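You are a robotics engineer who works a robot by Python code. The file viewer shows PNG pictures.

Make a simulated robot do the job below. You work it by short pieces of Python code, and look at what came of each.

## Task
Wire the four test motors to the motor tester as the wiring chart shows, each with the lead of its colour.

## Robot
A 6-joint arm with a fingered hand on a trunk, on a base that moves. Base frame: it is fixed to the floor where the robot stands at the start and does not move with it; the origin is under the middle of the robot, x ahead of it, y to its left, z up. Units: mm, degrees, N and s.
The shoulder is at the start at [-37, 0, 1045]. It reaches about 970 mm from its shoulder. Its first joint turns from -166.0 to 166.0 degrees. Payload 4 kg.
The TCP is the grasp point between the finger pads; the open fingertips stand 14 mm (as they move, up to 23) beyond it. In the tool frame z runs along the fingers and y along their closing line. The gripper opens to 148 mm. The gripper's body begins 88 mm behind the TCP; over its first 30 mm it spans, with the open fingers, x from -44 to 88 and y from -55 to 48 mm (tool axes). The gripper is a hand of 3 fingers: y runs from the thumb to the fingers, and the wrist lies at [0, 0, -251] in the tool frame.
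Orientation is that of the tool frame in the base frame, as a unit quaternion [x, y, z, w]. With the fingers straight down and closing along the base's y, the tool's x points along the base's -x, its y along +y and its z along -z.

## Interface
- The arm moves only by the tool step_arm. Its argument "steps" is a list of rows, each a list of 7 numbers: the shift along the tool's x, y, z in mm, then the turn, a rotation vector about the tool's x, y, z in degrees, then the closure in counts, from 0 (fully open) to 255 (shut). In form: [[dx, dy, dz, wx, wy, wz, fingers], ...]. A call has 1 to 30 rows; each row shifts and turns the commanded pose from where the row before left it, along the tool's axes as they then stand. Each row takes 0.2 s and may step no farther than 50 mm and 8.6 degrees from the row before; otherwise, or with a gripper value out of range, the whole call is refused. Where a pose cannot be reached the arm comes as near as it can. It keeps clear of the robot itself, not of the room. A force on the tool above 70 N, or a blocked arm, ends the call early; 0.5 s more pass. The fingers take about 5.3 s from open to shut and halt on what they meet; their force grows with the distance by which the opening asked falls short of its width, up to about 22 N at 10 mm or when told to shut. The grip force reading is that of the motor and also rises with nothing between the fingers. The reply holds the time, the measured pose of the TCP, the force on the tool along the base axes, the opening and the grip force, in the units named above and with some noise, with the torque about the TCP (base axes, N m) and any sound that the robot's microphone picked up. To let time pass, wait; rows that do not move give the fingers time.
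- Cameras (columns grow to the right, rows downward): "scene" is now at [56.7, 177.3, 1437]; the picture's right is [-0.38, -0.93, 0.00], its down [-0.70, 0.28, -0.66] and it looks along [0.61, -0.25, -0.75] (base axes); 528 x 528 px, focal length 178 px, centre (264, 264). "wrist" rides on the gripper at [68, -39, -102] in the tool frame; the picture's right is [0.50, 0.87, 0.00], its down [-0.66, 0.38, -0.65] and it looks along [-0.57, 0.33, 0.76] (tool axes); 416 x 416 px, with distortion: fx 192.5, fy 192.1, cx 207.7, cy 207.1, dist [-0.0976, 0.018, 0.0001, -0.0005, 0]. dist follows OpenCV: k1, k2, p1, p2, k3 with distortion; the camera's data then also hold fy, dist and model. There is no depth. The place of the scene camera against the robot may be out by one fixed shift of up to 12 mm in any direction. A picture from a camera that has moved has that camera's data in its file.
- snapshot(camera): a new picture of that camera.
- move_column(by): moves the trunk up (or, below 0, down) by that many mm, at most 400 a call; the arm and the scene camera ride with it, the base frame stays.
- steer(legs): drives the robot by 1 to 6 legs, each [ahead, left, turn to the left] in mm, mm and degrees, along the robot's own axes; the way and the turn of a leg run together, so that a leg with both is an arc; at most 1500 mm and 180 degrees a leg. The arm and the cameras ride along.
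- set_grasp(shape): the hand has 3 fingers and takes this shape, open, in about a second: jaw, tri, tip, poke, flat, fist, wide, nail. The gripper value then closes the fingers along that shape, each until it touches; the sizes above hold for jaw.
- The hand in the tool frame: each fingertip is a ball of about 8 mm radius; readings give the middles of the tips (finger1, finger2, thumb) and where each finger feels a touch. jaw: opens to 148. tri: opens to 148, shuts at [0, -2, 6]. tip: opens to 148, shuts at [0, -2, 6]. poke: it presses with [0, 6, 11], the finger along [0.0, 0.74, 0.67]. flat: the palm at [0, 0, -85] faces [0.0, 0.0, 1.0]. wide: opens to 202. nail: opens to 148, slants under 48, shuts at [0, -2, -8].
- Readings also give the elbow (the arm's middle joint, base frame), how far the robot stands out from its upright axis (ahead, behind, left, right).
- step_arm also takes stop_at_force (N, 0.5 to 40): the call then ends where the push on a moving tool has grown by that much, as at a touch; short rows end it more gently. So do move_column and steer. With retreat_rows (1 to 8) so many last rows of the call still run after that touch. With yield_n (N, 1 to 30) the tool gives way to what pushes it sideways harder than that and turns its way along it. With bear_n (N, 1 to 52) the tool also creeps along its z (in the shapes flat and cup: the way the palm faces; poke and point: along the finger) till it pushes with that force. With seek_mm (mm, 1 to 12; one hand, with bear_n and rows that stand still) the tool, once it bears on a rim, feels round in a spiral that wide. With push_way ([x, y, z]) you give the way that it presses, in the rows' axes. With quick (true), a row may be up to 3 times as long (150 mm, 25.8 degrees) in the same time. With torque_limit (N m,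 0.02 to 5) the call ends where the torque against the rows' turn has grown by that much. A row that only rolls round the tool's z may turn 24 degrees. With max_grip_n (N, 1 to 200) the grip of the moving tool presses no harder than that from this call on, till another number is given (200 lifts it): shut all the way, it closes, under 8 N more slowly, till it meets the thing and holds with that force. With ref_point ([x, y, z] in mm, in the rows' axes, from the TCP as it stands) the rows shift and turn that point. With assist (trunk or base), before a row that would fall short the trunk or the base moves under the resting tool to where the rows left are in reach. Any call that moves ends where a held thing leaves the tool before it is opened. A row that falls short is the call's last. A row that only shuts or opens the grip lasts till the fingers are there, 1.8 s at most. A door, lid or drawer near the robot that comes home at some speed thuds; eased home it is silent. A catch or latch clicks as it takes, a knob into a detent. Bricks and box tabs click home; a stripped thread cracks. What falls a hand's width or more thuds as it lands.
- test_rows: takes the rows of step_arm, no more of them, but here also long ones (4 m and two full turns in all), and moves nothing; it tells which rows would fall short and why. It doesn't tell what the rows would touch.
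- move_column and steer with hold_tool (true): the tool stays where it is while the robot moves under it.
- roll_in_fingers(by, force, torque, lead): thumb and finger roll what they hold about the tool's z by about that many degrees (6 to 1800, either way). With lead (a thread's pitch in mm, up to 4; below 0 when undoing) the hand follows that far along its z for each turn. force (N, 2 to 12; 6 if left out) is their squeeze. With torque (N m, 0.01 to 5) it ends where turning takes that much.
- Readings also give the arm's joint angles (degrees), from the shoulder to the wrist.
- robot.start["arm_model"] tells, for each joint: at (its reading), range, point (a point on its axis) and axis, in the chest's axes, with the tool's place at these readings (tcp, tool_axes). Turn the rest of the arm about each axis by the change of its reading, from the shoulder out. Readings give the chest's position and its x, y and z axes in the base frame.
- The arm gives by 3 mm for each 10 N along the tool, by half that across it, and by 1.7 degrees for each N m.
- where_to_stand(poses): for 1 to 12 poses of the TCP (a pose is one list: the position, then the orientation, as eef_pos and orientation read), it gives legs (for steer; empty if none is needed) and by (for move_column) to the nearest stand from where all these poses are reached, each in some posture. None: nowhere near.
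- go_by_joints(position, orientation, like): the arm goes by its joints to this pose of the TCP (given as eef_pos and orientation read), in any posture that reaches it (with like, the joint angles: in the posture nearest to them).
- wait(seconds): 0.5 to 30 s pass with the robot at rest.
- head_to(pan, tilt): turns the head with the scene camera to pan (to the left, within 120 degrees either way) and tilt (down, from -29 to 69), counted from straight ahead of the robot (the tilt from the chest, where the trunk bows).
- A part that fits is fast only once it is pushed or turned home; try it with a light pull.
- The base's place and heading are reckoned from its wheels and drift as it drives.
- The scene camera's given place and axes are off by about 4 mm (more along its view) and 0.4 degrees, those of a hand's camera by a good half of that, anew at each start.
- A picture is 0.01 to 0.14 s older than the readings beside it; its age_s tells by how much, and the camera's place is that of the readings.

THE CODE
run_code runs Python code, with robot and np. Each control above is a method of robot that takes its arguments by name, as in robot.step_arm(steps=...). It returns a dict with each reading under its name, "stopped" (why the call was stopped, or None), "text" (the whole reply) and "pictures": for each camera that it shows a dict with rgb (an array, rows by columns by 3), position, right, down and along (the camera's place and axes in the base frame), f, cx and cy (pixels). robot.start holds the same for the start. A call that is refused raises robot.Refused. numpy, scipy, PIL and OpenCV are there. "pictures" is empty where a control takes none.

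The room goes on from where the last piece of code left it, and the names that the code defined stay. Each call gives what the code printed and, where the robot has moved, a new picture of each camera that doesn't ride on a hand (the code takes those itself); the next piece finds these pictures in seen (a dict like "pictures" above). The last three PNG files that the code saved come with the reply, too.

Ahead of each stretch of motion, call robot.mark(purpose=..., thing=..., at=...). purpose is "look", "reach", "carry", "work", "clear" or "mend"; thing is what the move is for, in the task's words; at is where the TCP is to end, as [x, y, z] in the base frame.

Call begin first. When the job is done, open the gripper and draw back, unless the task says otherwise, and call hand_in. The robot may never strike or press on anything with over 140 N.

Request:
begin()

```text
The code runs in /workdir/runs/start0.
time_s: 0.0
eef_pos: [321.1, 242.2, 1099.2]
orientation: [0.0, 1.0, 0.0, 0.0]
force: [-0.4, 0.0, -0.1]
moment: [0.0, -0.03, 0.01]
finger_gap: 148.0
finger_force: 0.2
shape: jaw
fingertips: [[71.2, 40.4, 5.1], [-71.0, 41.2, 5.4], [-0.3, -82.1, 6.1]]
joint angles: [-38.9, -0.2, 0.0, 98.2, -6.8, 74.0, -49.6]
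elbow: [57.8, 23.7, 1408.1]
trunk travel left (down, up): [-196.0, 120.0]
robot x, y, heading: [-1.1, -0.3, 0.4]
stands out: [405.0, 309.0, 356.0, 260.0]
chest position: [-68.2, 0.2, 1050.3]
chest axes: [[0.9836, 0.0, -0.1801], [0.0, 1.0, 0.0], [0.1801, 0.0, 0.9836]]
head pan, tilt: [-22.2, 48.9]
at 0 s; pictures: scene
```

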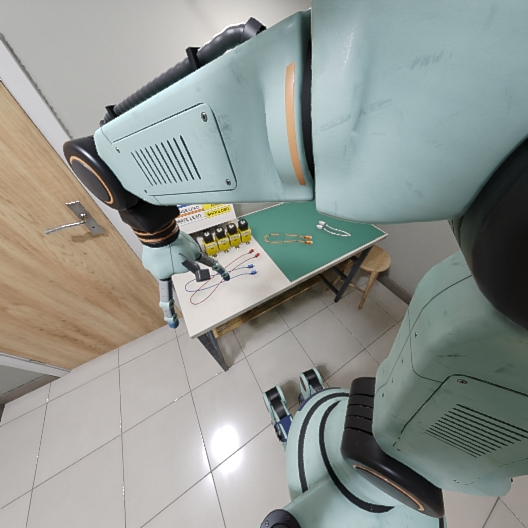

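```python
from PIL import Image
import cv2, json
print({k:v for k,v in robot.start.items() if k not in('pictures','text')})
s=robot.snapshot(camera='scene')
w=robot.snapshot(camera='wrist')
print(s['text']);print(w['text'])
P=s['pictures']['scene']
print({k:v for k,v in P.items() if k!='rgb'})
Image.fromarray(P['rgb']).crop((150,180,410,360)).resize((1300,900),Image.LANCZOS).save('a.png')
Image.fromarray(w['pictures']['wrist']['rgb']).resize((1040,1040),Image.LANCZOS).save('b.png')
print({k:v for k,v in w['pictures']['wrist'].items() if k!='rgb'})
```

```text
{'stopped': None, 'time_s': 0.0, 'eef_pos': [321.1, 242.2, 1099.2], 'orientation': [0.0, 1.0, 0.0, 0.0], 'force': [-0.4, 0.0, -0.1], 'moment': [0.0, -0.03, 0.01], 'finger_gap': 148.0, 'finger_force': 0.2, 'shape': 'jaw', 'fingertips': [[71.2, 40.4, 5.1], [-71.0, 41.2, 5.4], [-0.3, -82.1, 6.1]], 'joint angles': [-38.9, -0.2, 0.0, 98.2, -6.8, 74.0, -49.6], 'elbow': [57.8, 23.7, 1408.1], 'trunk travel left (down, up)': [-196.0, 120.0], 'robot x, y, heading': [-1.1, -0.3, 0.4], 'stands out': [405.0, 309.0, 356.0, 260.0], 'chest position': [-68.2, 0.2, 1050.3], 'chest axes': [[0.9836, 0.0, -0.1801], [0.0, 1.0, 0.0], [0.1801, 0.0, 0.9836]], 'head pan, tilt': [-22.2, 48.9], 'arm_model': {'at': [-38.95, -0.2, 0.0, 98.23, -6.77, 73.97, -49.63], 'range': [[-164.0, 164.0], [-84.0, 118.0], [0.0, 0.0], [2.0, 147.0], [-164.0, 164.0], [-115.0, 115.0], [-172.0, 172.0]], 'point': [[30.0, 0.0, -167.5], [30.0, 0.0, 0.0], [29.7, -0.2, 112.3], [58.5, 23.1, 374.5], [147.8, 95.2, 396.7], [328.8, 241.5, 363.9], [341.4, 241.5, 295.1]], 'axis': [[0.0, 0.0, -1.0], [-0.6286, 0.7777, 0.0], [0.0, 0.0, 0.0], [-0.6286, 0.7777, 0.0], [0.7701, 0.6225, -0.1397], [-0.6371, 0.7619, -0.1167], [0.1802, -0.0001, -0.9836]], 'slides': [False, False, False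, False, False, False, False], 'tcp': [374.0, 241.5, 117.3], 'tool_axes': [[-0.9836, 0.0, -0.1802], [0.0, 1.0, 0.0], [0.1802, -0.0001, -0.9836]]}}
taken
taken
{'position': array([  56.7,  177.3, 1437. ]), 'right': array([-0.3775, -0.926 ,  0.    ]), 'down': array([-0.6983,  0.2846, -0.6568]), 'along': array([ 0.6082, -0.2479, -0.7541]), 'f': 177.9, 'cx': 264.0, 'cy': 264.0, 'age_s': 0.025}
{'position': array([ 254.3,  203.1, 1198.2]), 'right': array([-4.996e-01,  8.662e-01, -4.000e-04]), 'down': array([0.6561, 0.3787, 0.6527]), 'along': array([ 0.5656,  0.3259, -0.7576]), 'f': 192.5, 'cx': 207.7, 'cy': 207.1, 'fy': 192.1, 'dist': array([-0.0976,  0.018 ,  0.0001, -0.0005,  0.    ]), 'model': 'radial', 'age_s': 0.017}
at 0 s; pictures: a.png, b.png
```

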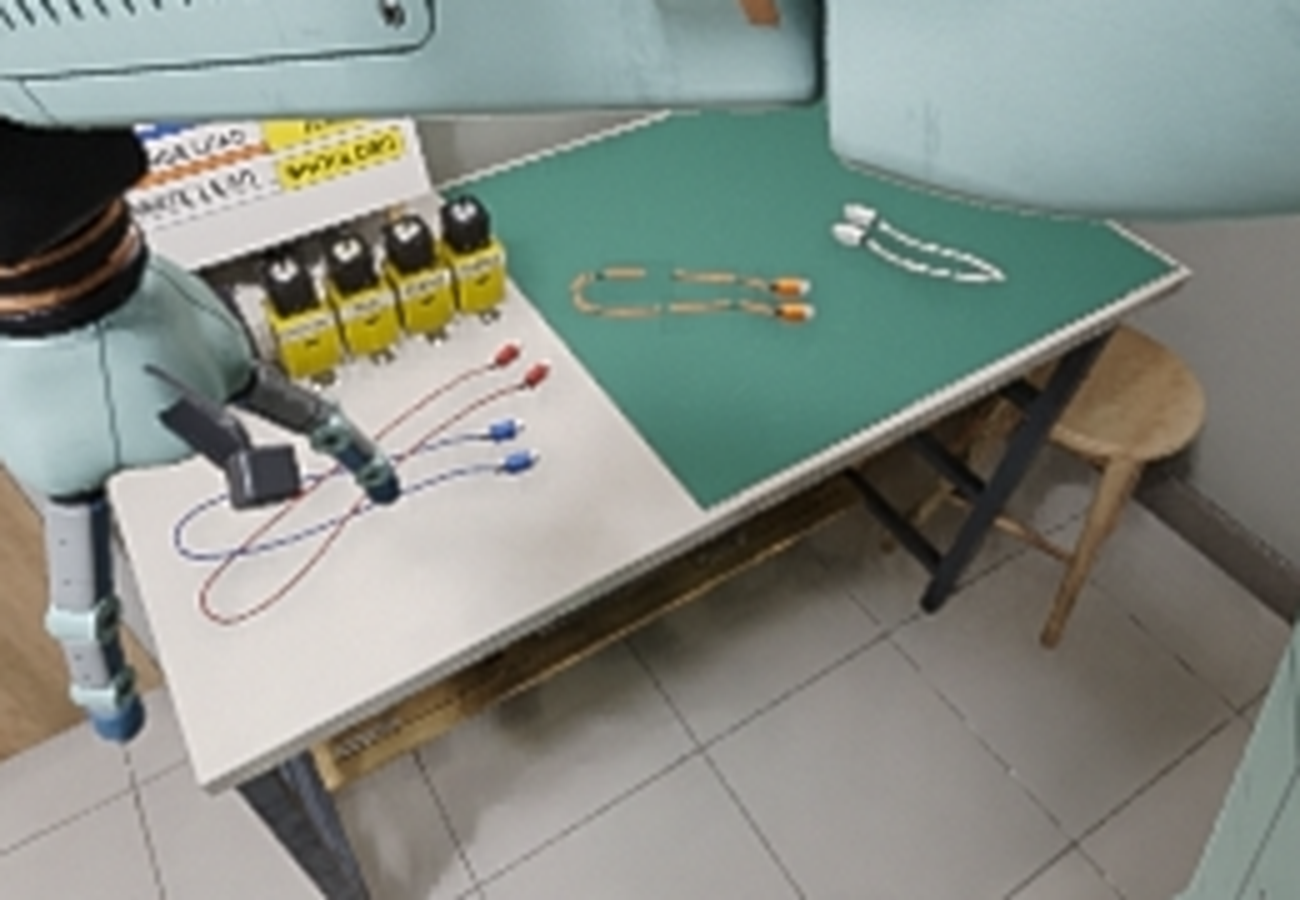

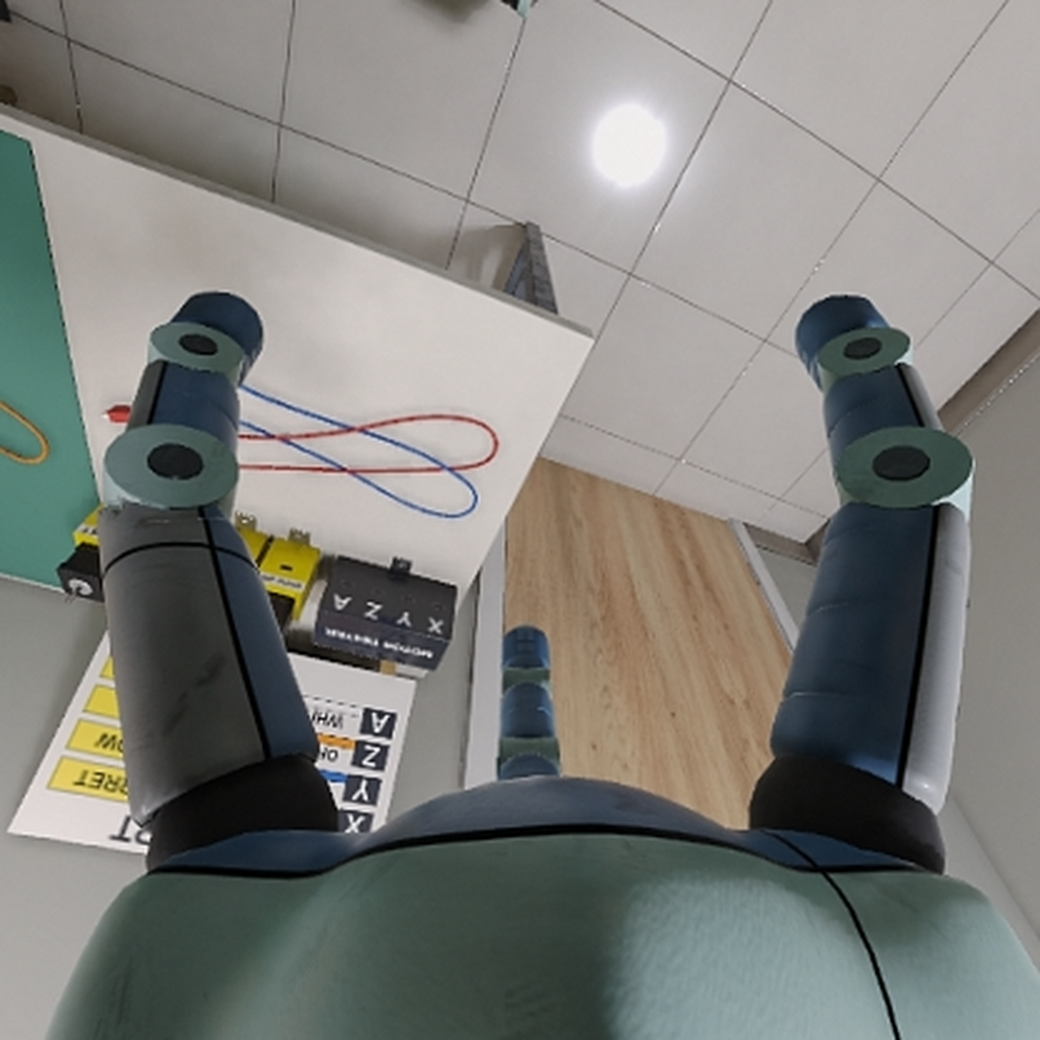

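```python
from scipy.spatial.transform import Rotation as Rot
from PIL import ImageDraw
np.set_printoptions(precision=2,suppress=True,linewidth=160)
def ray(P,u,v):
    if 'dist' in P:
        K=np.array([[P['f'],0,P['cx']],[0,P['fy'],P['cy']],[0,0,1]])
        x,y=cv2.undistortPointsIter(np.array([[[u,v]]],float),K,np.array(P['dist']),None,None,(3,100,1e-9))[0,0]
    else: x=(u-P['cx'])/P['f'];y=(v-P['cy'])/P['f']
    d=P['along']+x*P['right']+y*P['down']
    return np.array(P['position']),d/np.linalg.norm(d)
def proj(P,X):
    X=np.asarray(X,float);d=X-P['position']
    z=d@P['along'];x=d@P['right']/z;y=d@P['down']/z
    if 'dist' in P:
        k1,k2,p1,p2,k3=P['dist'];r=x*x+y*y;c=1+k1*r+k2*r*r+k3*r**3
        x,y=x*c+2*p1*x*y+p2*(r+2*x*x),y*c+p1*(r+2*y*y)+2*p2*x*y
        return np.stack([P['cx']+P['f']*x,P['cy']+P['fy']*y],-1)
    return np.stack([P['cx']+P['f']*x,P['cy']+P['f']*y],-1)
def onz(P,u,v,z):
    o,d=ray(P,u,v);return o+d*(z-o[2])/d[2]
def tri(*obs):
    A=np.zeros((3,3));b=np.zeros(3);rs=[ray(*o) for o in obs]
    for o,d in rs:
        M=np.eye(3)-np.outer(d,d);A+=M;b+=M@o
    X=np.linalg.solve(A,b)
    return X,[round(float(np.linalg.norm(np.cross(X-o,d))),1) for o,d in rs]
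def snap(cam,n=6):
    ps=[robot.snapshot(camera=cam)['pictures'][cam] for i in range(n)]
    P=dict(ps[-1]);P['rgb']=np.mean([p['rgb'].astype(float) for p in ps],0)
    for k in('position','right','down','along'):P[k]=np.mean([p[k] for p in ps],0)
    return P
def show(P,name,box=None,sc=None,grid=True,gamma=1,rot=False,pts=None):
    im=np.clip(P['rgb'],0,255)
    im=(255*(im/255.)**gamma).astype(np.uint8)
    H,W=im.shape[:2]
    if box is None: box=(0,0,W,H)
    if sc is None: sc=max(1,int(1100/max(box[2]-box[0],box[3]-box[1])))
    I=Image.fromarray(im).crop(box).resize(((box[2]-box[0])*sc,(box[3]-box[1])*sc),Image.BICUBIC)
    d=ImageDraw.Draw(I)
    f=lambda u,v:((u-box[0]+.5)*sc,(v-box[1]+.5)*sc)
    if pts is not None:
        for p in pts:
            x,y=f(*p);d.ellipse((x-2,y-2,x+2,y+2),fill=(255,0,255))
    if rot: I=I.rotate(180)
    elif grid:
        st=10 if sc>=6 else 20 if sc>=4 else 50
        for u in range(-(-box[0]//st)*st,box[2],st):
            x,_=f(u,0);d.line((x,0,x,8),fill=(255,0,0));d.text((x+2,8),str(u),fill=(255,0,0))
            for v in range(-(-box[1]//st)*st,box[3],st):
                x,y=f(u,v);d.line((x-1,y,x+1,y),fill=(0,255,255));d.line((x,y-1,x,y+1),fill=(0,255,255))
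        for v in range(-(-box[1]//st)*st,box[3],st):
            _,y=f(0,v);d.line((0,y,8,y),fill=(255,0,0));d.text((10,y-5),str(v),fill=(255,0,0))
    I.save(name)
S0=snap('scene',10);W0=snap('wrist',10)
print(tri((S0,150+208/5-.5,180+788/5-.5),(W0,594/2.5-.5,337/2.5-.5)))
print(tri((S0,150+212/5-.5,180+618/5-.5),(W0,497/2.5-.5,440/2.5-.5)))
show(S0,'a.png',(170,195,280,300));show(W0,'b.png',(0,190,200,350),rot=True,gamma=.7)
show(S0,'c.png',(255,205,365,265))
```

```text
(array([344.57, 325.42, 815.02]), [2.9, 2.9])
(array([450.67, 296.69, 850.3 ]), [4.9, 4.9])
at 0 s; pictures: a.png, b.png, c.png
```

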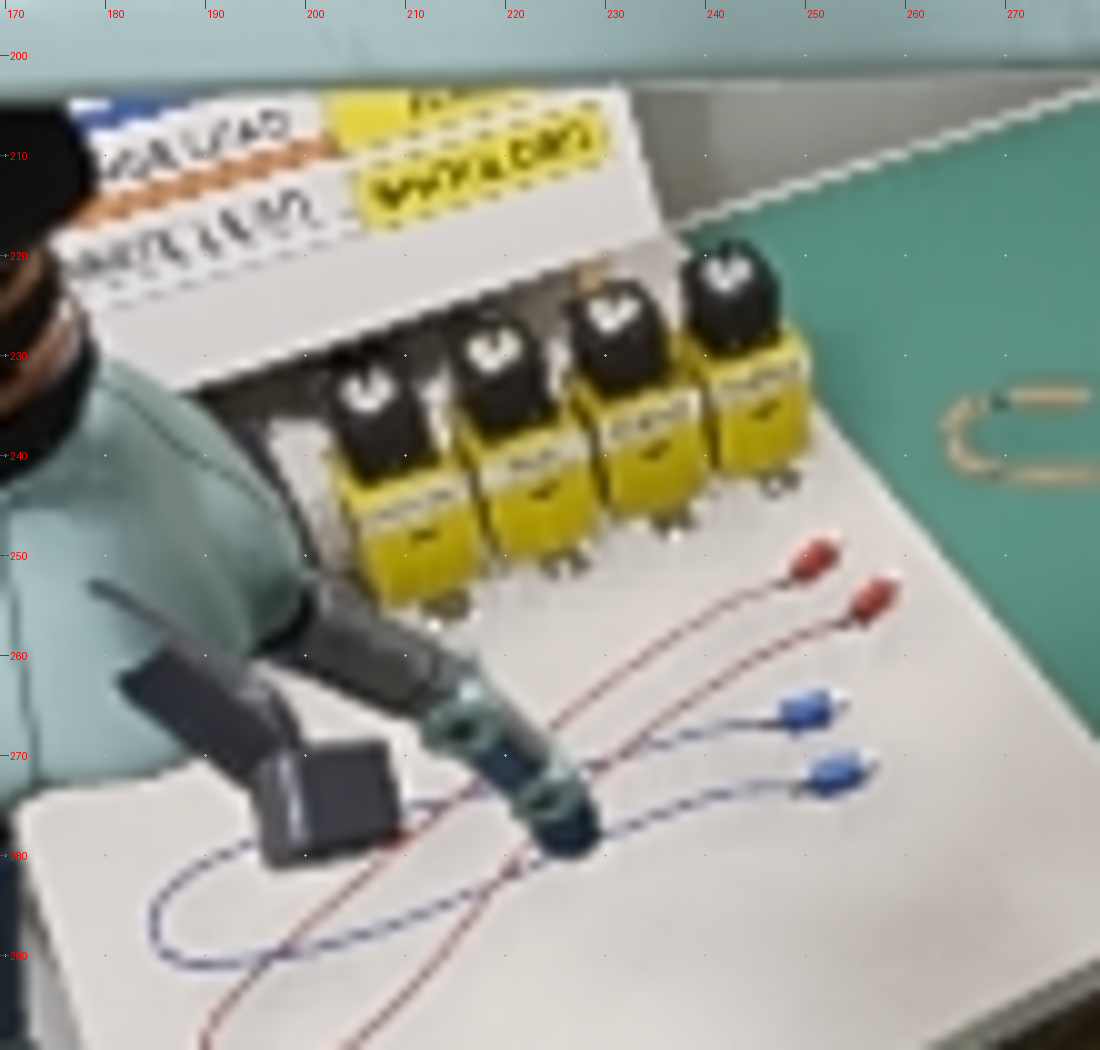

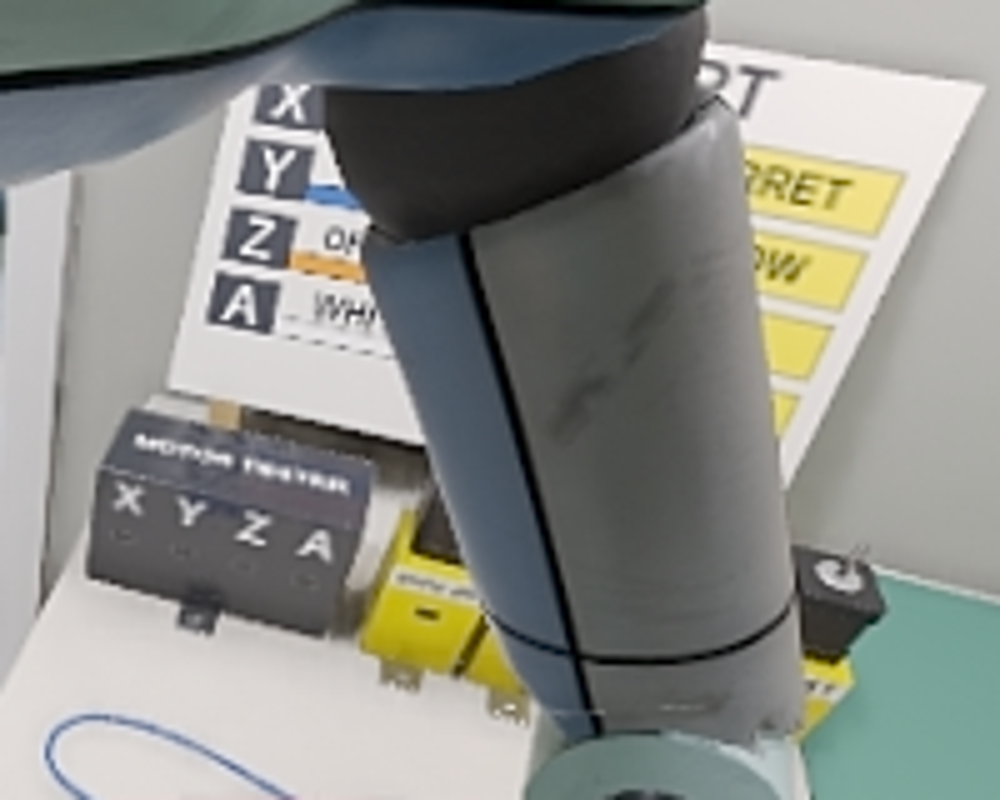

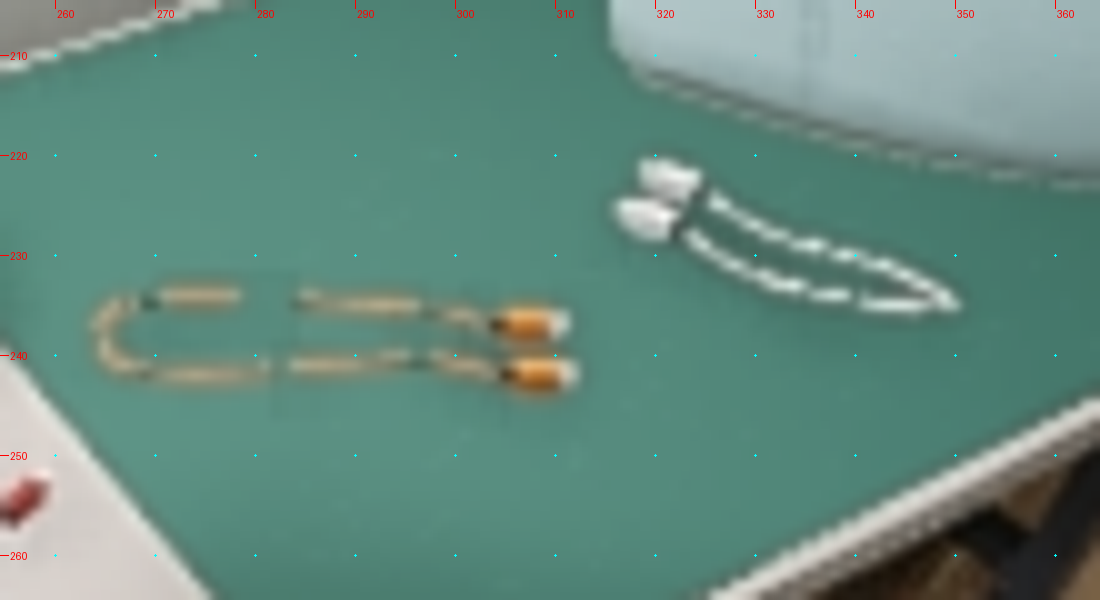

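```python
show(W0,'a.png',(0,140,130,260),gamma=.8);show(W0,'b.png',(80,190,200,290),gamma=.6)
def wr(x,y): return (200-x/5-.5,350-y/5-.5)
print('foot1',tri((S0,214,255),(W0,*wr(400,680))))
print('foot2',tri((S0,225.5,251),(W0,*wr(508,708))))
print('slot1',tri((S0,212,247.5),(W0,*wr(428,613))))
print('motor4 top',tri((S0,242,221.8),(W0,*wr(838,575))))
print('red near',tri((S0,256.6,254.5),(W0,120/2.5-.5,414/2.5-.5)))
print('mat corner',tri((S0,150+707/5-.5,180+510/5-.5),(W0,29/2.5-.5,141/2.5-.5)))
for z in (760,800):
  print(z)
  for n,p in dict(red1=(250.8,250.3),red2=(256.6,254.5),blue1=(250,265.5),blue2=(253,272),or1=(307.5,237),or2=(308,242),w1=(322,222),w2=(320,226.3),c1=(191,337),c2=(387.5,234),foot1=(214,255),foot4=(247.5,242.7)).items(): print(n,onz(S0,*p,z))
```

```text
foot1 (array([706.29, 171.3 , 802.82]), [8.0, 8.0])
foot2 (array([683.62, 116.21, 830.87]), [6.9, 6.9])
slot1 (array([761.24, 169.65, 808.33]), [5.9, 5.9])
motor4 top (array([763.93,  -0.01, 915.62]), [5.7, 5.7])
red near (array([593.56,  -6.66, 845.59]), [5.1, 5.1])
mat corner (array([417.35, -92.49, 816.19]), [4.9, 4.9])
760
red1 [720.68 -16.23 760.  ]
red2 [679.25 -34.15 760.  ]
blue1 [619.96  23.45 760.  ]
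blue2 [575.17  23.66 760.  ]
or1 [ 700.04 -358.08  760.  ]
or2 [ 661.57 -337.96  760.  ]
w1 [ 791.28 -519.99  760.  ]
w2 [ 758.4  -482.95  760.  ]
c1 [371.89 341.89 760.  ]
c2 [ 544.86 -810.55  760.  ]
foot1 [760.7  175.38 760.  ]
foot4 [785.18 -19.24 760.  ]
800
red1 [681.45  -4.79 800.  ]
red2 [642.46 -21.66 800.  ]
blue1 [586.68  32.54 800.  ]
blue2 [544.54  32.73 800.  ]
or1 [ 662.02 -326.45  800.  ]
or2 [ 625.83 -307.52  800.  ]
w1 [ 747.88 -478.79  800.  ]
w2 [ 716.94 -443.94  800.  ]
c1 [353.27 332.17 800.  ]
c2 [ 516.02 -752.18  800.  ]
foot1 [719.11 175.5  800.  ]
foot4 [742.13  -7.62 800.  ]
at 0 s; pictures: a.png, b.png
```

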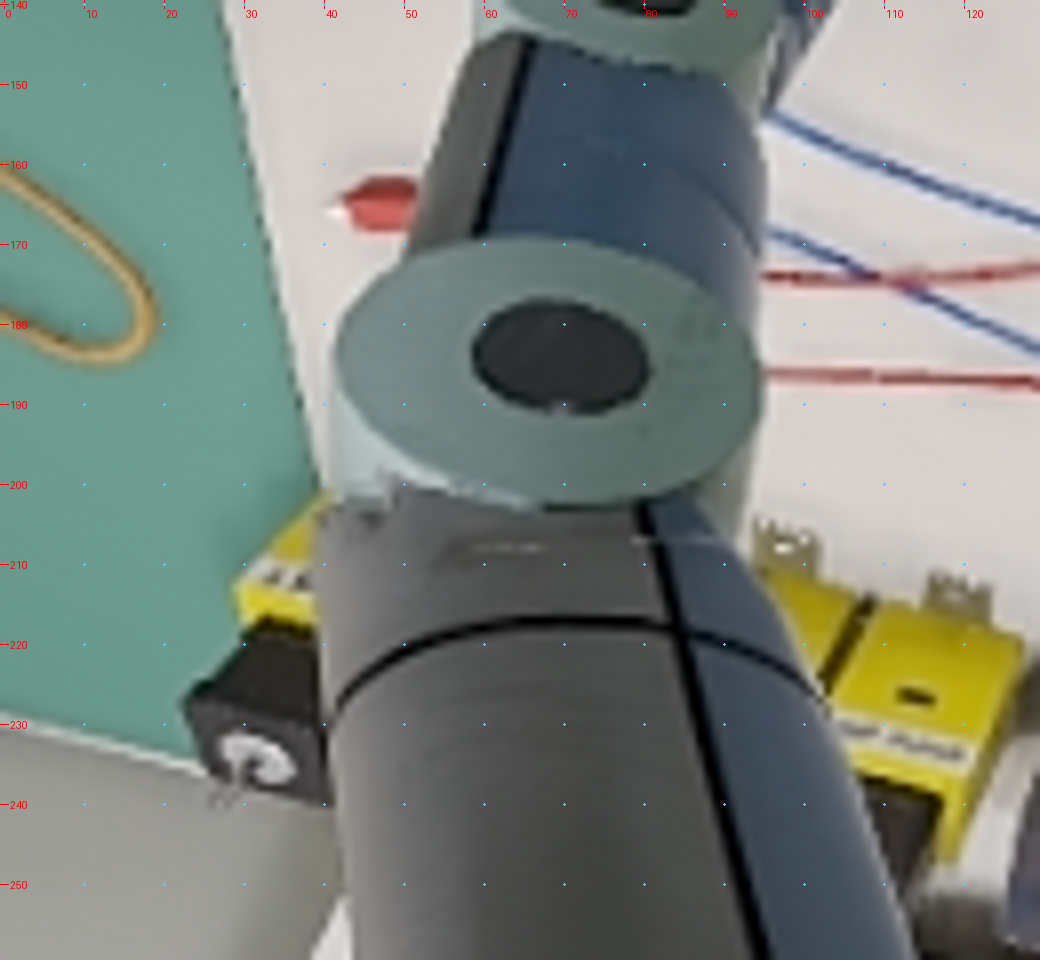

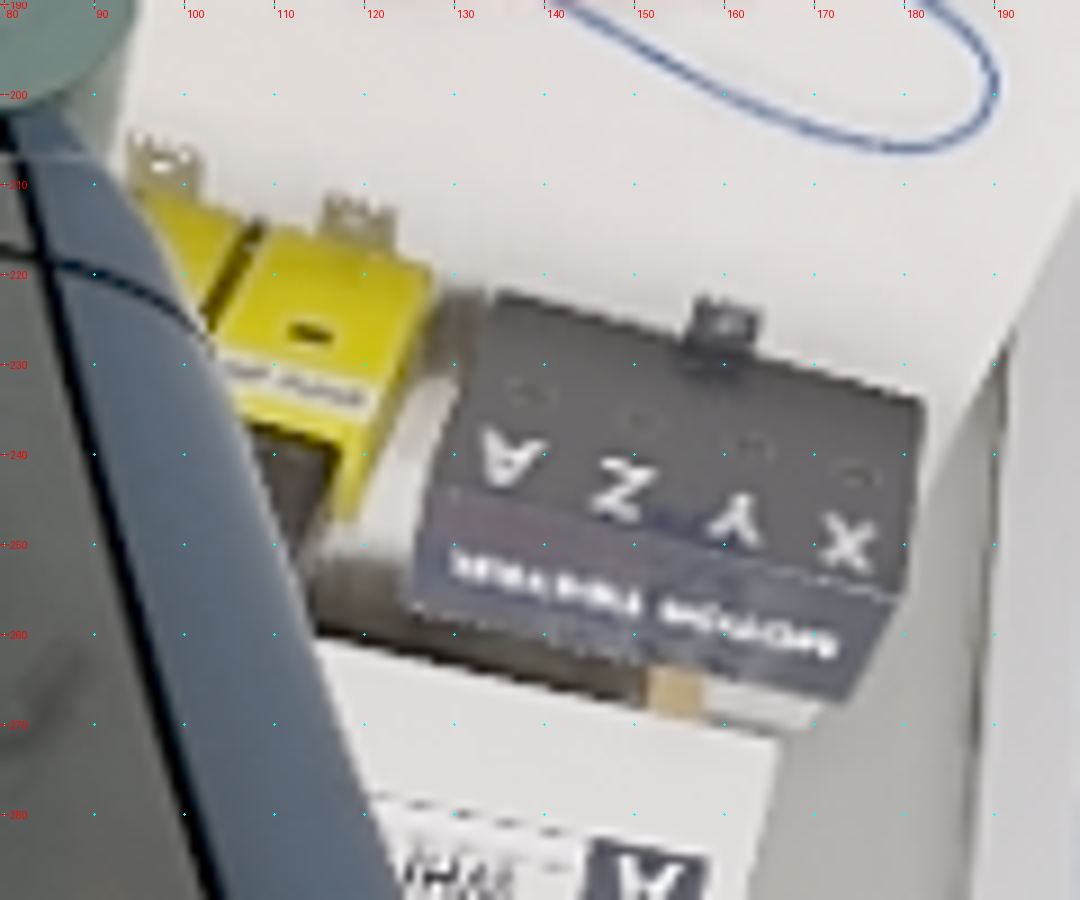

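```python
def ortho(P,z,x0,x1,y0,y1,s,name=None,gamma=1,step=50):
    xs=x1-(np.arange(int((x1-x0)*s))+.5)/s; ys=y1-(np.arange(int((y1-y0)*s))+.5)/s
    X=np.stack(list(np.meshgrid(xs,ys,indexing='ij'))+[np.full((len(xs),len(ys)),z)],-1)
    uv=proj(P,X).astype(np.float32)
    im=cv2.remap(P['rgb'].astype(np.float32),uv[...,0],uv[...,1],cv2.INTER_CUBIC)
    im[((X-P['position'])@P['along'])<=0]=0
    I=Image.fromarray((255*(np.clip(im,0,255)/255)**gamma).astype(np.uint8));d=ImageDraw.Draw(I)
    for x in range(int(-(-x0//step)*step),int(x1),step):
        d.text((2,(x1-x)*s-5),str(x),fill=(255,0,0))
        for y in range(int(-(-y0//step)*step),int(y1),step):
            a,b=(y1-y)*s,(x1-x)*s;d.line((a-2,b,a+2,b),fill=(0,255,255));d.line((a,b-2,a,b+2),fill=(0,255,255))
    for y in range(int(-(-y0//step)*step),int(y1),step): d.text(((y1-y)*s-8,2),str(y),fill=(255,0,0))
    if name:I.save(name)
    return I
ortho(S0,815,300,1000,-800,450,1.1,'a.png');ortho(W0,815,300,900,-200,450,1.6,'b.png')
for z in(0,100,200):print(onz(S0,270,390,z),onz(S0,310,370,z),onz(S0,300,410,z+150))
def Rtool(head,tilt,top='thumb'):
    h=np.radians(head);t=np.radians(tilt)
    f=np.array([np.cos(h),np.sin(h),0]);z=f*np.sin(t)-np.array([0,0,np.cos(t)]);up=f*np.cos(t)+np.array([0,0,np.sin(t)])
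    y=-up;x=np.cross(y,z);R=np.stack([x,y,z],1)
    if top=='f1': R=R@Rot.from_euler('z',-120,degrees=True).as_matrix()
    return R
def pose(p,R): return [float(a) for a in p]+[float(a) for a in Rot.from_matrix(R).as_quat()]
for top in('thumb','f1'):
    R=Rtool(10,50,top);print(top,'cam',R@[68,-39,-102],'f1',R@[71,41,6],'th',R@[0,-82,6])
    L=[((665,0,825),-55),((630,-17,825),-55),((570,35,825),-100),((530,35,825),-100),((645,-315,825),-125),((612,-296,825),-125),((730,-463,825),35),((700,-430,825),35),((670,370,865),10),((720,0,865),10)]
    ps=[pose(p,Rtool(h,50,top)) for p,h in L]
    for p in ps: print(p[:3],robot.where_to_stand(poses=[p])['text'])
    print(robot.where_to_stand(poses=ps)['text'])
```

```text
[175.6   85.89  -0.  ] [ 175.27 -221.34    0.  ] [ 15.62 -23.46 150.  ]
[167.33  92.25 100.  ] [ 167.02 -193.6   100.  ] [ 18.81  -7.86 250.  ]
[159.05  98.61 200.  ] [ 158.77 -165.86  200.  ] [ 22.     7.74 350.  ]
thumb cam [-40.45 -76.18  95.44] f1 [ -9.1  -73.7  -35.26] th [56.43  9.95 58.96]
[665.0, 0.0, 825.0] legs: [[75.0, 0.0, 0.0]]
by: 0.0
[630.0, -17.0, 825.0] legs: []
by: 0.0
[570.0, 35.0, 825.0] legs: [[150.0, 0.0, 0.0]]
by: 0.0
[530.0, 35.0, 825.0] legs: [[75.0, 0.0, 0.0]]
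by: 0.0
[645.0, -315.0, 825.0] legs: [[225.0, -75.0, 0.0]]
by: 0.0
[612.0, -296.0, 825.0] legs: [[225.0, 0.0, 0.0]]
by: 0.0
[730.0, -463.0, 825.0] legs: [[225.0, -150.0, 0.0]]
by: 0.0
[700.0, -430.0, 825.0] legs: [[150.0, -150.0, 0.0]]
by: 0.0
[670.0, 370.0, 865.0] legs: [[75.0, 0.0, 0.0]]
by: 0.0
[720.0, 0.0, 865.0] legs: []
by: 0.0
legs: [[225.0, -150.0, 0.0]]
by: 0.0
f1 cam [-63.78  57.57  95.74] f1 [56.43  9.94 58.95] th [-33.76  66.16 -35.26]
[665.0, 0.0, 825.0] legs: [[75.0, 0.0, 0.0]]
by: 0.0
[630.0, -17.0, 825.0] legs: []
by: 0.0
[570.0, 35.0, 825.0] legs: [[150.0, 0.0, 0.0]]
by: 0.0
[530.0, 35.0, 825.0] legs: [[75.0, 0.0, 0.0]]
by: 0.0
[645.0, -315.0, 825.0] legs: [[225.0, -75.0, 0.0]]
by: 0.0
[612.0, -296.0, 825.0] legs: [[225.0, 0.0, 0.0]]
by: 0.0
[730.0, -463.0, 825.0] legs: [[225.0, -150.0, 0.0]]
by: 0.0
[700.0, -430.0, 825.0] legs: [[150.0, -150.0, 0.0]]
by: 0.0
[670.0, 370.0, 865.0] legs: [[75.0, 0.0, 0.0]]
by: 0.0
[720.0, 0.0, 865.0] legs: []
by: 0.0
legs: [[225.0, -150.0, 0.0]]
by: 0.0
at 0 s; pictures: scene, a.png, b.png
```

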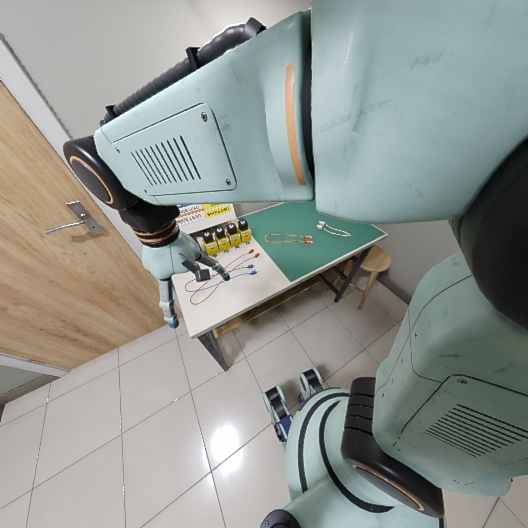

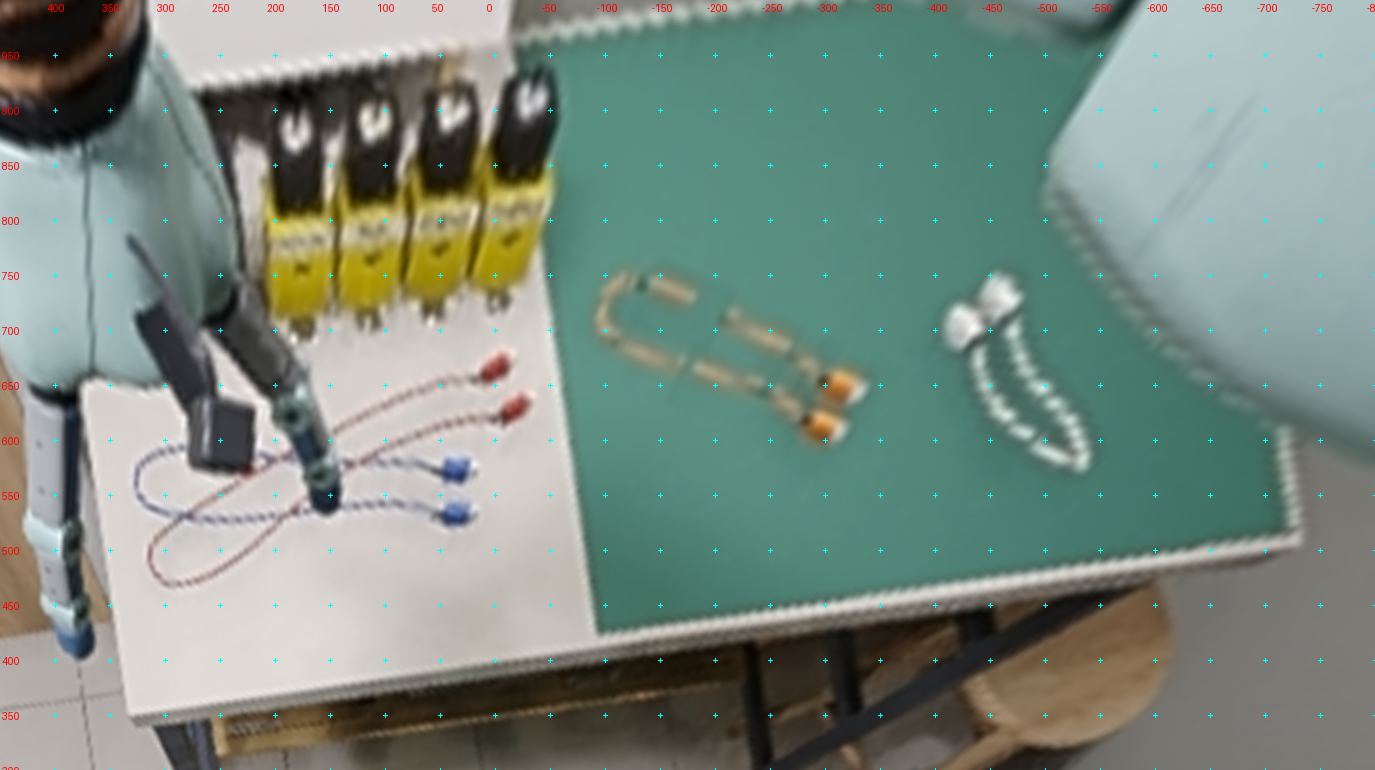

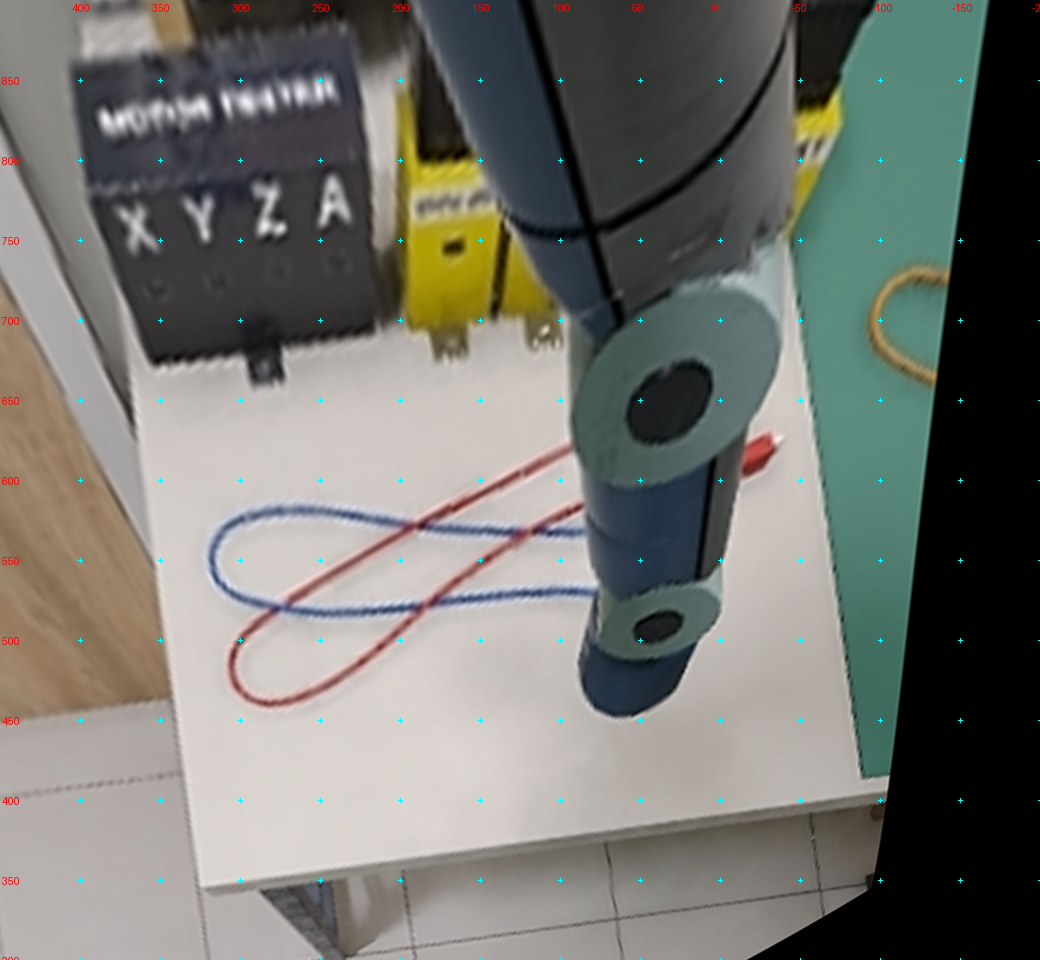

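```python
from scipy.optimize import least_squares
AM=robot.start['arm_model'];q0=np.array(AM['at']);RG=np.array(AM['range'])
def fk(q,cp,cA,full=False):
    R=np.eye(3);t=np.zeros(3);pts=[]
    for i in range(7):
        p=np.array(AM['point'][i]);pts.append(R@p+t)
        if i==2: continue
        a=np.array(AM['axis'][i]);Ri=Rot.from_rotvec(a/np.linalg.norm(a)*np.radians(q[i]-q0[i])).as_matrix()
        t=t+R@(p-Ri@p);R=R@Ri
    C=np.array(cA).T
    p=C@(R@AM['tcp']+t)+cp;T=C@R@np.array(AM['tool_axes']).T
    if full:return p,T,[C@a+cp for a in pts]
    return p,T
IDX=[0,1,3,4,5,6]
def ik(p,R,qs,cp,cA):
    def f(x):
        q=np.zeros(7);q[IDX]=x;a,T=fk(q,cp,cA)
        return np.r_[a-p,200*Rot.from_matrix(R.T@T).as_rotvec()]
    r=least_squares(f,np.clip(np.array(qs)[IDX],RG[IDX,0]+.01,RG[IDX,1]-.01),bounds=(RG[IDX,0],RG[IDX,1]))
    q=np.zeros(7);q[IDX]=r.x;return q,np.linalg.norm(r.fun)
cp0=np.array(robot.start['chest position']);cA0=np.array(robot.start['chest axes'])
print(fk(q0,cp0,cA0))
L=[((665,0,825),-55),((630,-17,825),-55),((680,340,865),9),((730,-10,865),9),((570,35,825),-90),((530,35,825),-90),((645,-315,825),-120),((612,-296,825),-120),((730,-463,825),20),((700,-430,825),20)]
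for top in('thumb','f1'):
  for st in([170,-120,0],):
    print(top,st);q=q0
    for p,h in L:
        q,e=ik(np.array(p),Rtool(h,50,top),q,cp0+st,cA0);print(p,h,q.round(0),round(e,1))
show(S0,'a.png',(180,240,460,528),gamma=.8)
```

```text
(array([ 320.79,  241.7 , 1098.32]), array([[-1.,  0.,  0.],
       [ 0.,  1., -0.],
       [-0.,  0., -1.]]))
thumb [170, -120, 0]
(665, 0, 825) -55 [-33.  39.   0. 103. -73.  59. -35.] 0.0
(630, -17, 825) -55 [-34.  36.   0. 111. -76.  58. -29.] 0.0
(680, 340, 865) 9 [-50.  42.   0.  91. -97.  36. -59.] 0.0
(730, -10, 865) 9 [ -13.   25.    0.  121. -164.   26.  -14.] 9.8
(570, 35, 825) -90 [-38.  45.   0.  90. -43.  80. -25.] 0.0
(530, 35, 825) -90 [-41.  42.   0.  98. -42.  78. -21.] 0.0
(645, -315, 825) -120 [  3.  49.   0.  76. -44.  78. -40.] 0.0
(612, -296, 825) -120 [  1.  45.   0.  86. -44.  75. -35.] 0.0
(730, -463, 825) 20 [  44.   48.    0.   84.  -98.  -50. -126.] 0.0
(700, -430, 825) 20 [  44.   44.    0.   95.  -92.  -49. -134.] 0.0
f1 [170, -120, 0]
(665, 0, 825) -55 [ -33.   39.    0.  103.  -73.   59. -155.] 0.0
(630, -17, 825) -55 [ -34.   36.    0.  111.  -76.   58. -149.] 0.0
(680, 340, 865) 9 [ -50.   42.    0.   93. -103.   36. -172.] 8.3
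(730, -10, 865) 9 [ -13.   25.    0.  121. -164.   26. -134.] 9.8
(570, 35, 825) -90 [ -38.   45.    0.   90.  -43.   80. -145.] 0.0
(530, 35, 825) -90 [ -41.   42.    0.   98.  -42.   78. -141.] 0.0
(645, -315, 825) -120 [   3.   49.    0.   76.  -44.   78. -160.] 0.0
(612, -296, 825) -120 [   1.   45.    0.   86.  -44.   75. -155.] 0.0
(730, -463, 825) 20 [  32.   43.    0.   75. -154.  -33. -172.] 120.9
(700, -430, 825) 20 [  29.   36.    0.   90. -156.  -22. -172.] 124.4
at 0 s; pictures: a.png
```

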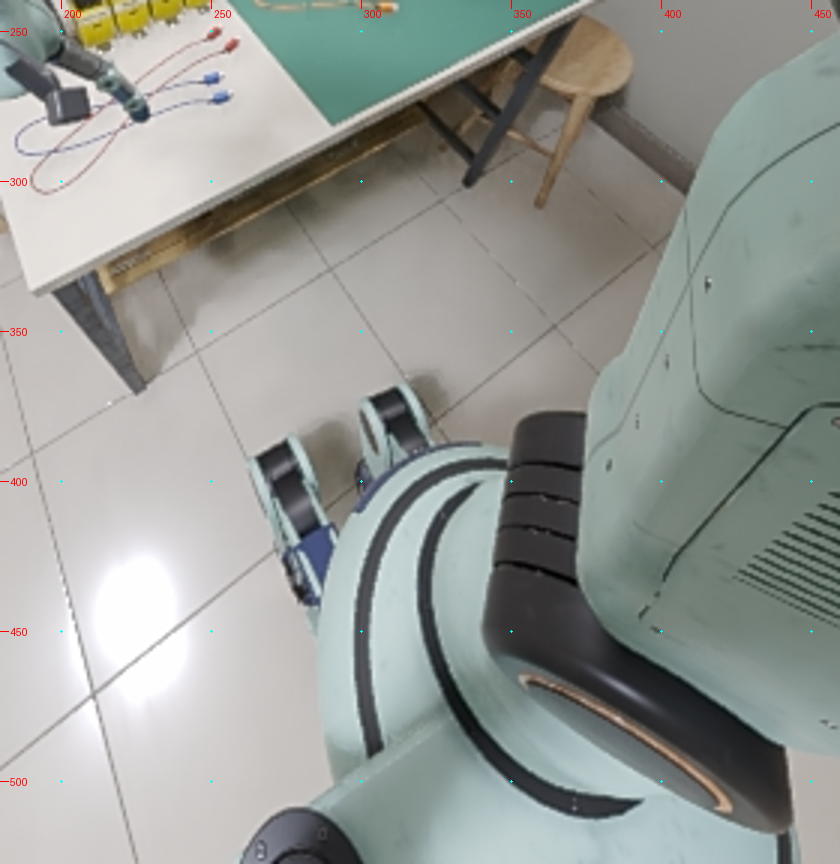

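```python
for st in([100,-100,0],[140,-110,0]):
  for tilt in (50,):
    print(st,tilt);q=np.array([-33,39,0,103,107,-59,25.])
    for p,h in L[:8]+[L[3]]+L[8:]:
        q,e=ik(np.array(p),Rtool(h,tilt,'f1'),q,cp0+st,cA0);print(p,h,q.round(0),round(e,1))
```

```text
[100, -100, 0] 50
(665, 0, 825) -55 [-27.  43.   0.  91. 108. -58.  15.] 0.0
(630, -17, 825) -55 [-27.  40.   0. 100. 104. -57.  22.] 0.0
(680, 340, 865) 9 [-44.  45.   0.  82.  87. -31.  -8.] 0.0
(730, -10, 865) 9 [ -7.  30.   0. 108.  -2. -19.  60.] 0.0
(570, 35, 825) -90 [-33.  50.   0.  78. 134. -82.  26.] 0.0
(530, 35, 825) -90 [-35.  46.   0.  87. 135. -80.  31.] 0.0
(645, -315, 825) -120 [  4.  60.   0.  50. 137. -87.   9.] 0.0
(612, -296, 825) -120 [  3.  54.   0.  64. 137. -83.  15.] 0.0
(730, -10, 865) 9 [ -7.  30.   0. 108.  -2. -19.  60.] 0.0
(730, -463, 825) 20 [  41.   57.    0.   63. -106.  -50.  130.] 0.0
(700, -430, 825) 20 [ 41.  50.   0.  78. -99. -48. 120.] 0.0
[140, -110, 0] 50
(665, 0, 825) -55 [-30.  41.   0.  98. 107. -59.  21.] 0.0
(630, -17, 825) -55 [-31.  37.   0. 107. 104. -58.  27.] 0.0
(680, 340, 865) 9 [-47.  43.   0.  88.  84. -34.  -2.] 0.0
(730, -10, 865) 9 [ -9.  27.   0. 116.   3. -24.  56.] 0.0
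(570, 35, 825) -90 [-36.  46.   0.  86. 136. -81.  31.] 0.0
(530, 35, 825) -90 [-38.  43.   0.  94. 136. -78.  36.] 0.0
(645, -315, 825) -120 [  3.  53.   0.  67. 137. -81.  16.] 0.0
(612, -296, 825) -120 [  2.  48.   0.  77. 137. -78.  21.] 0.0
(730, -10, 865) 9 [ -9.  27.   0. 116.   3. -24.  56.] 0.0
(730, -463, 825) 20 [  43.   52.    0.   75. -101.  -50.  121.] 0.0
(700, -430, 825) 20 [ 42.  46.   0.  88. -95. -49. 112.] 0.0
at 0 s; pictures: none, as the robot has not moved
```

```python
robot.mark(purpose='reach',thing='red lead',at=[461,132,1099])
last=robot.steer(legs=[[140,-110,0]]);print(last['text'])
S1=snap('scene',10);W1=snap('wrist',10)
show(W1,'a.png',rot=True,sc=3);show(S1,'b.png',(100,170,260,330))
```

```text
time_s: 1.9
eef_pos: [465.6, 130.9, 1097.9]
orientation: [0.002, 1.0, 0.0, 0.001]
force: [-0.3, 0.4, 0.6]
moment: [0.02, 0.03, 0.01]
finger_gap: 148.0
finger_force: 0.0
shape: jaw
fingertips: [[71.2, 40.4, 5.1], [-71.0, 41.2, 5.4], [-0.3, -82.1, 6.1]]
joint angles: [-39.0, -0.2, 0.0, 98.2, -6.8, 74.0, -49.6]
elbow: [200.6, -88.4, 1410.1]
trunk travel left (down, up): [-196.0, 120.0]
robot x, y, heading: [138.8, -108.1, -0.6]
stands out: [405.0, 309.0, 356.0, 260.0]
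chest position: [74.8, -110.2, 1049.3]
chest axes: [[0.9836, -0.0054, -0.1805], [0.0055, 1.0, 0.0002], [0.1805, -0.0012, 0.9836]]
head pan, tilt: [-22.2, 48.9]
at 2 s; pictures: scene, a.png, b.png
```

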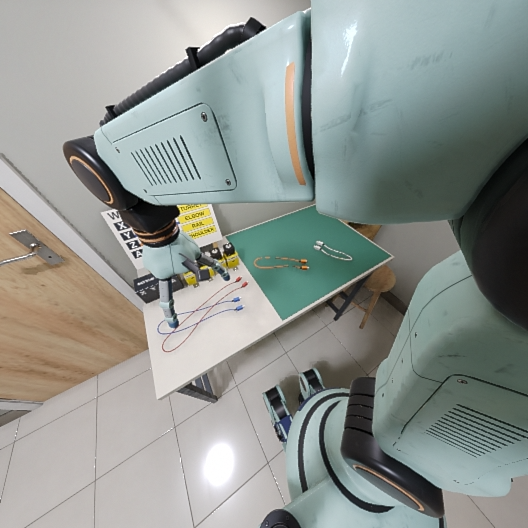

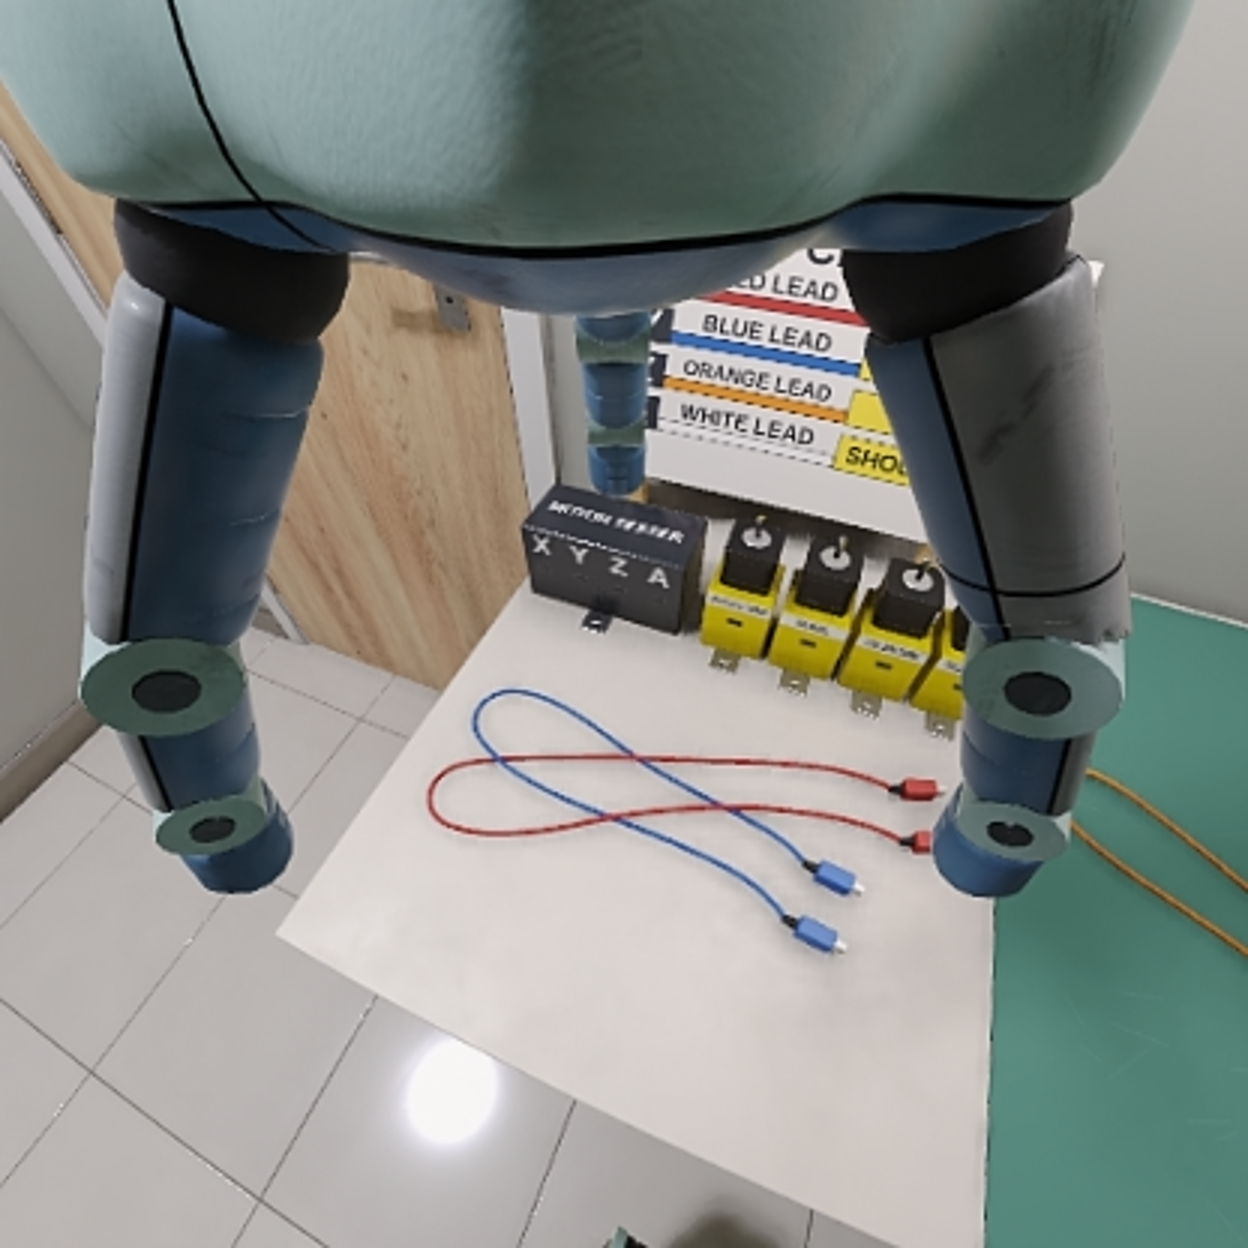

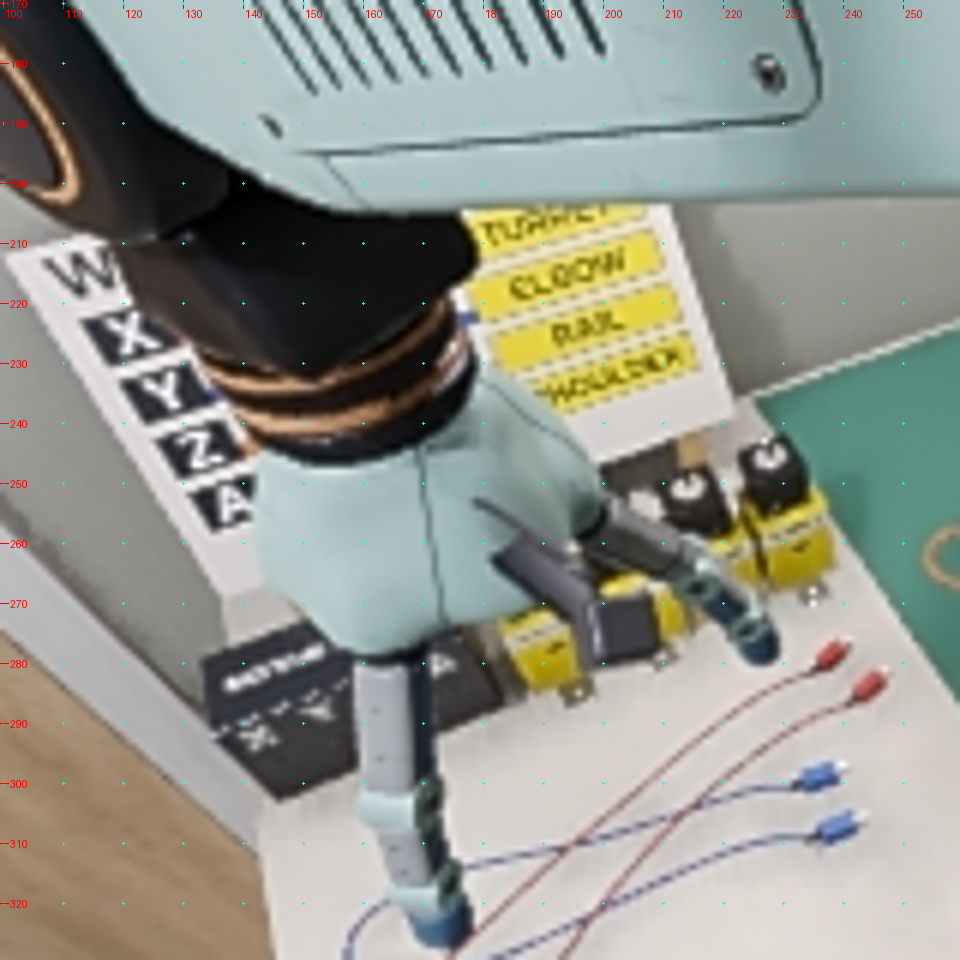

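```python
show(W1,'a.png',(90,85,170,165));show(W1,'b.png',(85,160,250,260),gamma=.6,sc=8)
ortho(W1,815,480,780,-80,380,3,'c.png')
ps=[robot.snapshot(camera='wrist') for i in range(6)]
print(ps[0].keys())
for p in ps: print(p['pictures']['wrist']['position'],p['pictures']['wrist']['along']*100,np.abs(p['pictures']['wrist']['rgb']-W1['rgb']).mean())
```

```text
dict_keys(['stopped', 'text', 'taken', 'pictures'])
[ 397.1   90.8 1199.3] [ 56.83  32.28 -75.69] 5.837708988227318
[ 397.1   90.8 1199.3] [ 56.83  32.28 -75.69] 6.265412159455129
[ 397.1   90.8 1199.3] [ 56.83  32.28 -75.69] 1.3663679194403353
[ 397.1   90.8 1199.3] [ 56.83  32.28 -75.69] 4.4473243728427025
[ 397.1   90.8 1199.3] [ 56.83  32.28 -75.69] 7.894022551466963
[ 397.1   90.8 1199.3] [ 56.83  32.28 -75.69] 7.386238173385109
at 2 s; pictures: a.png, b.png, c.png
```

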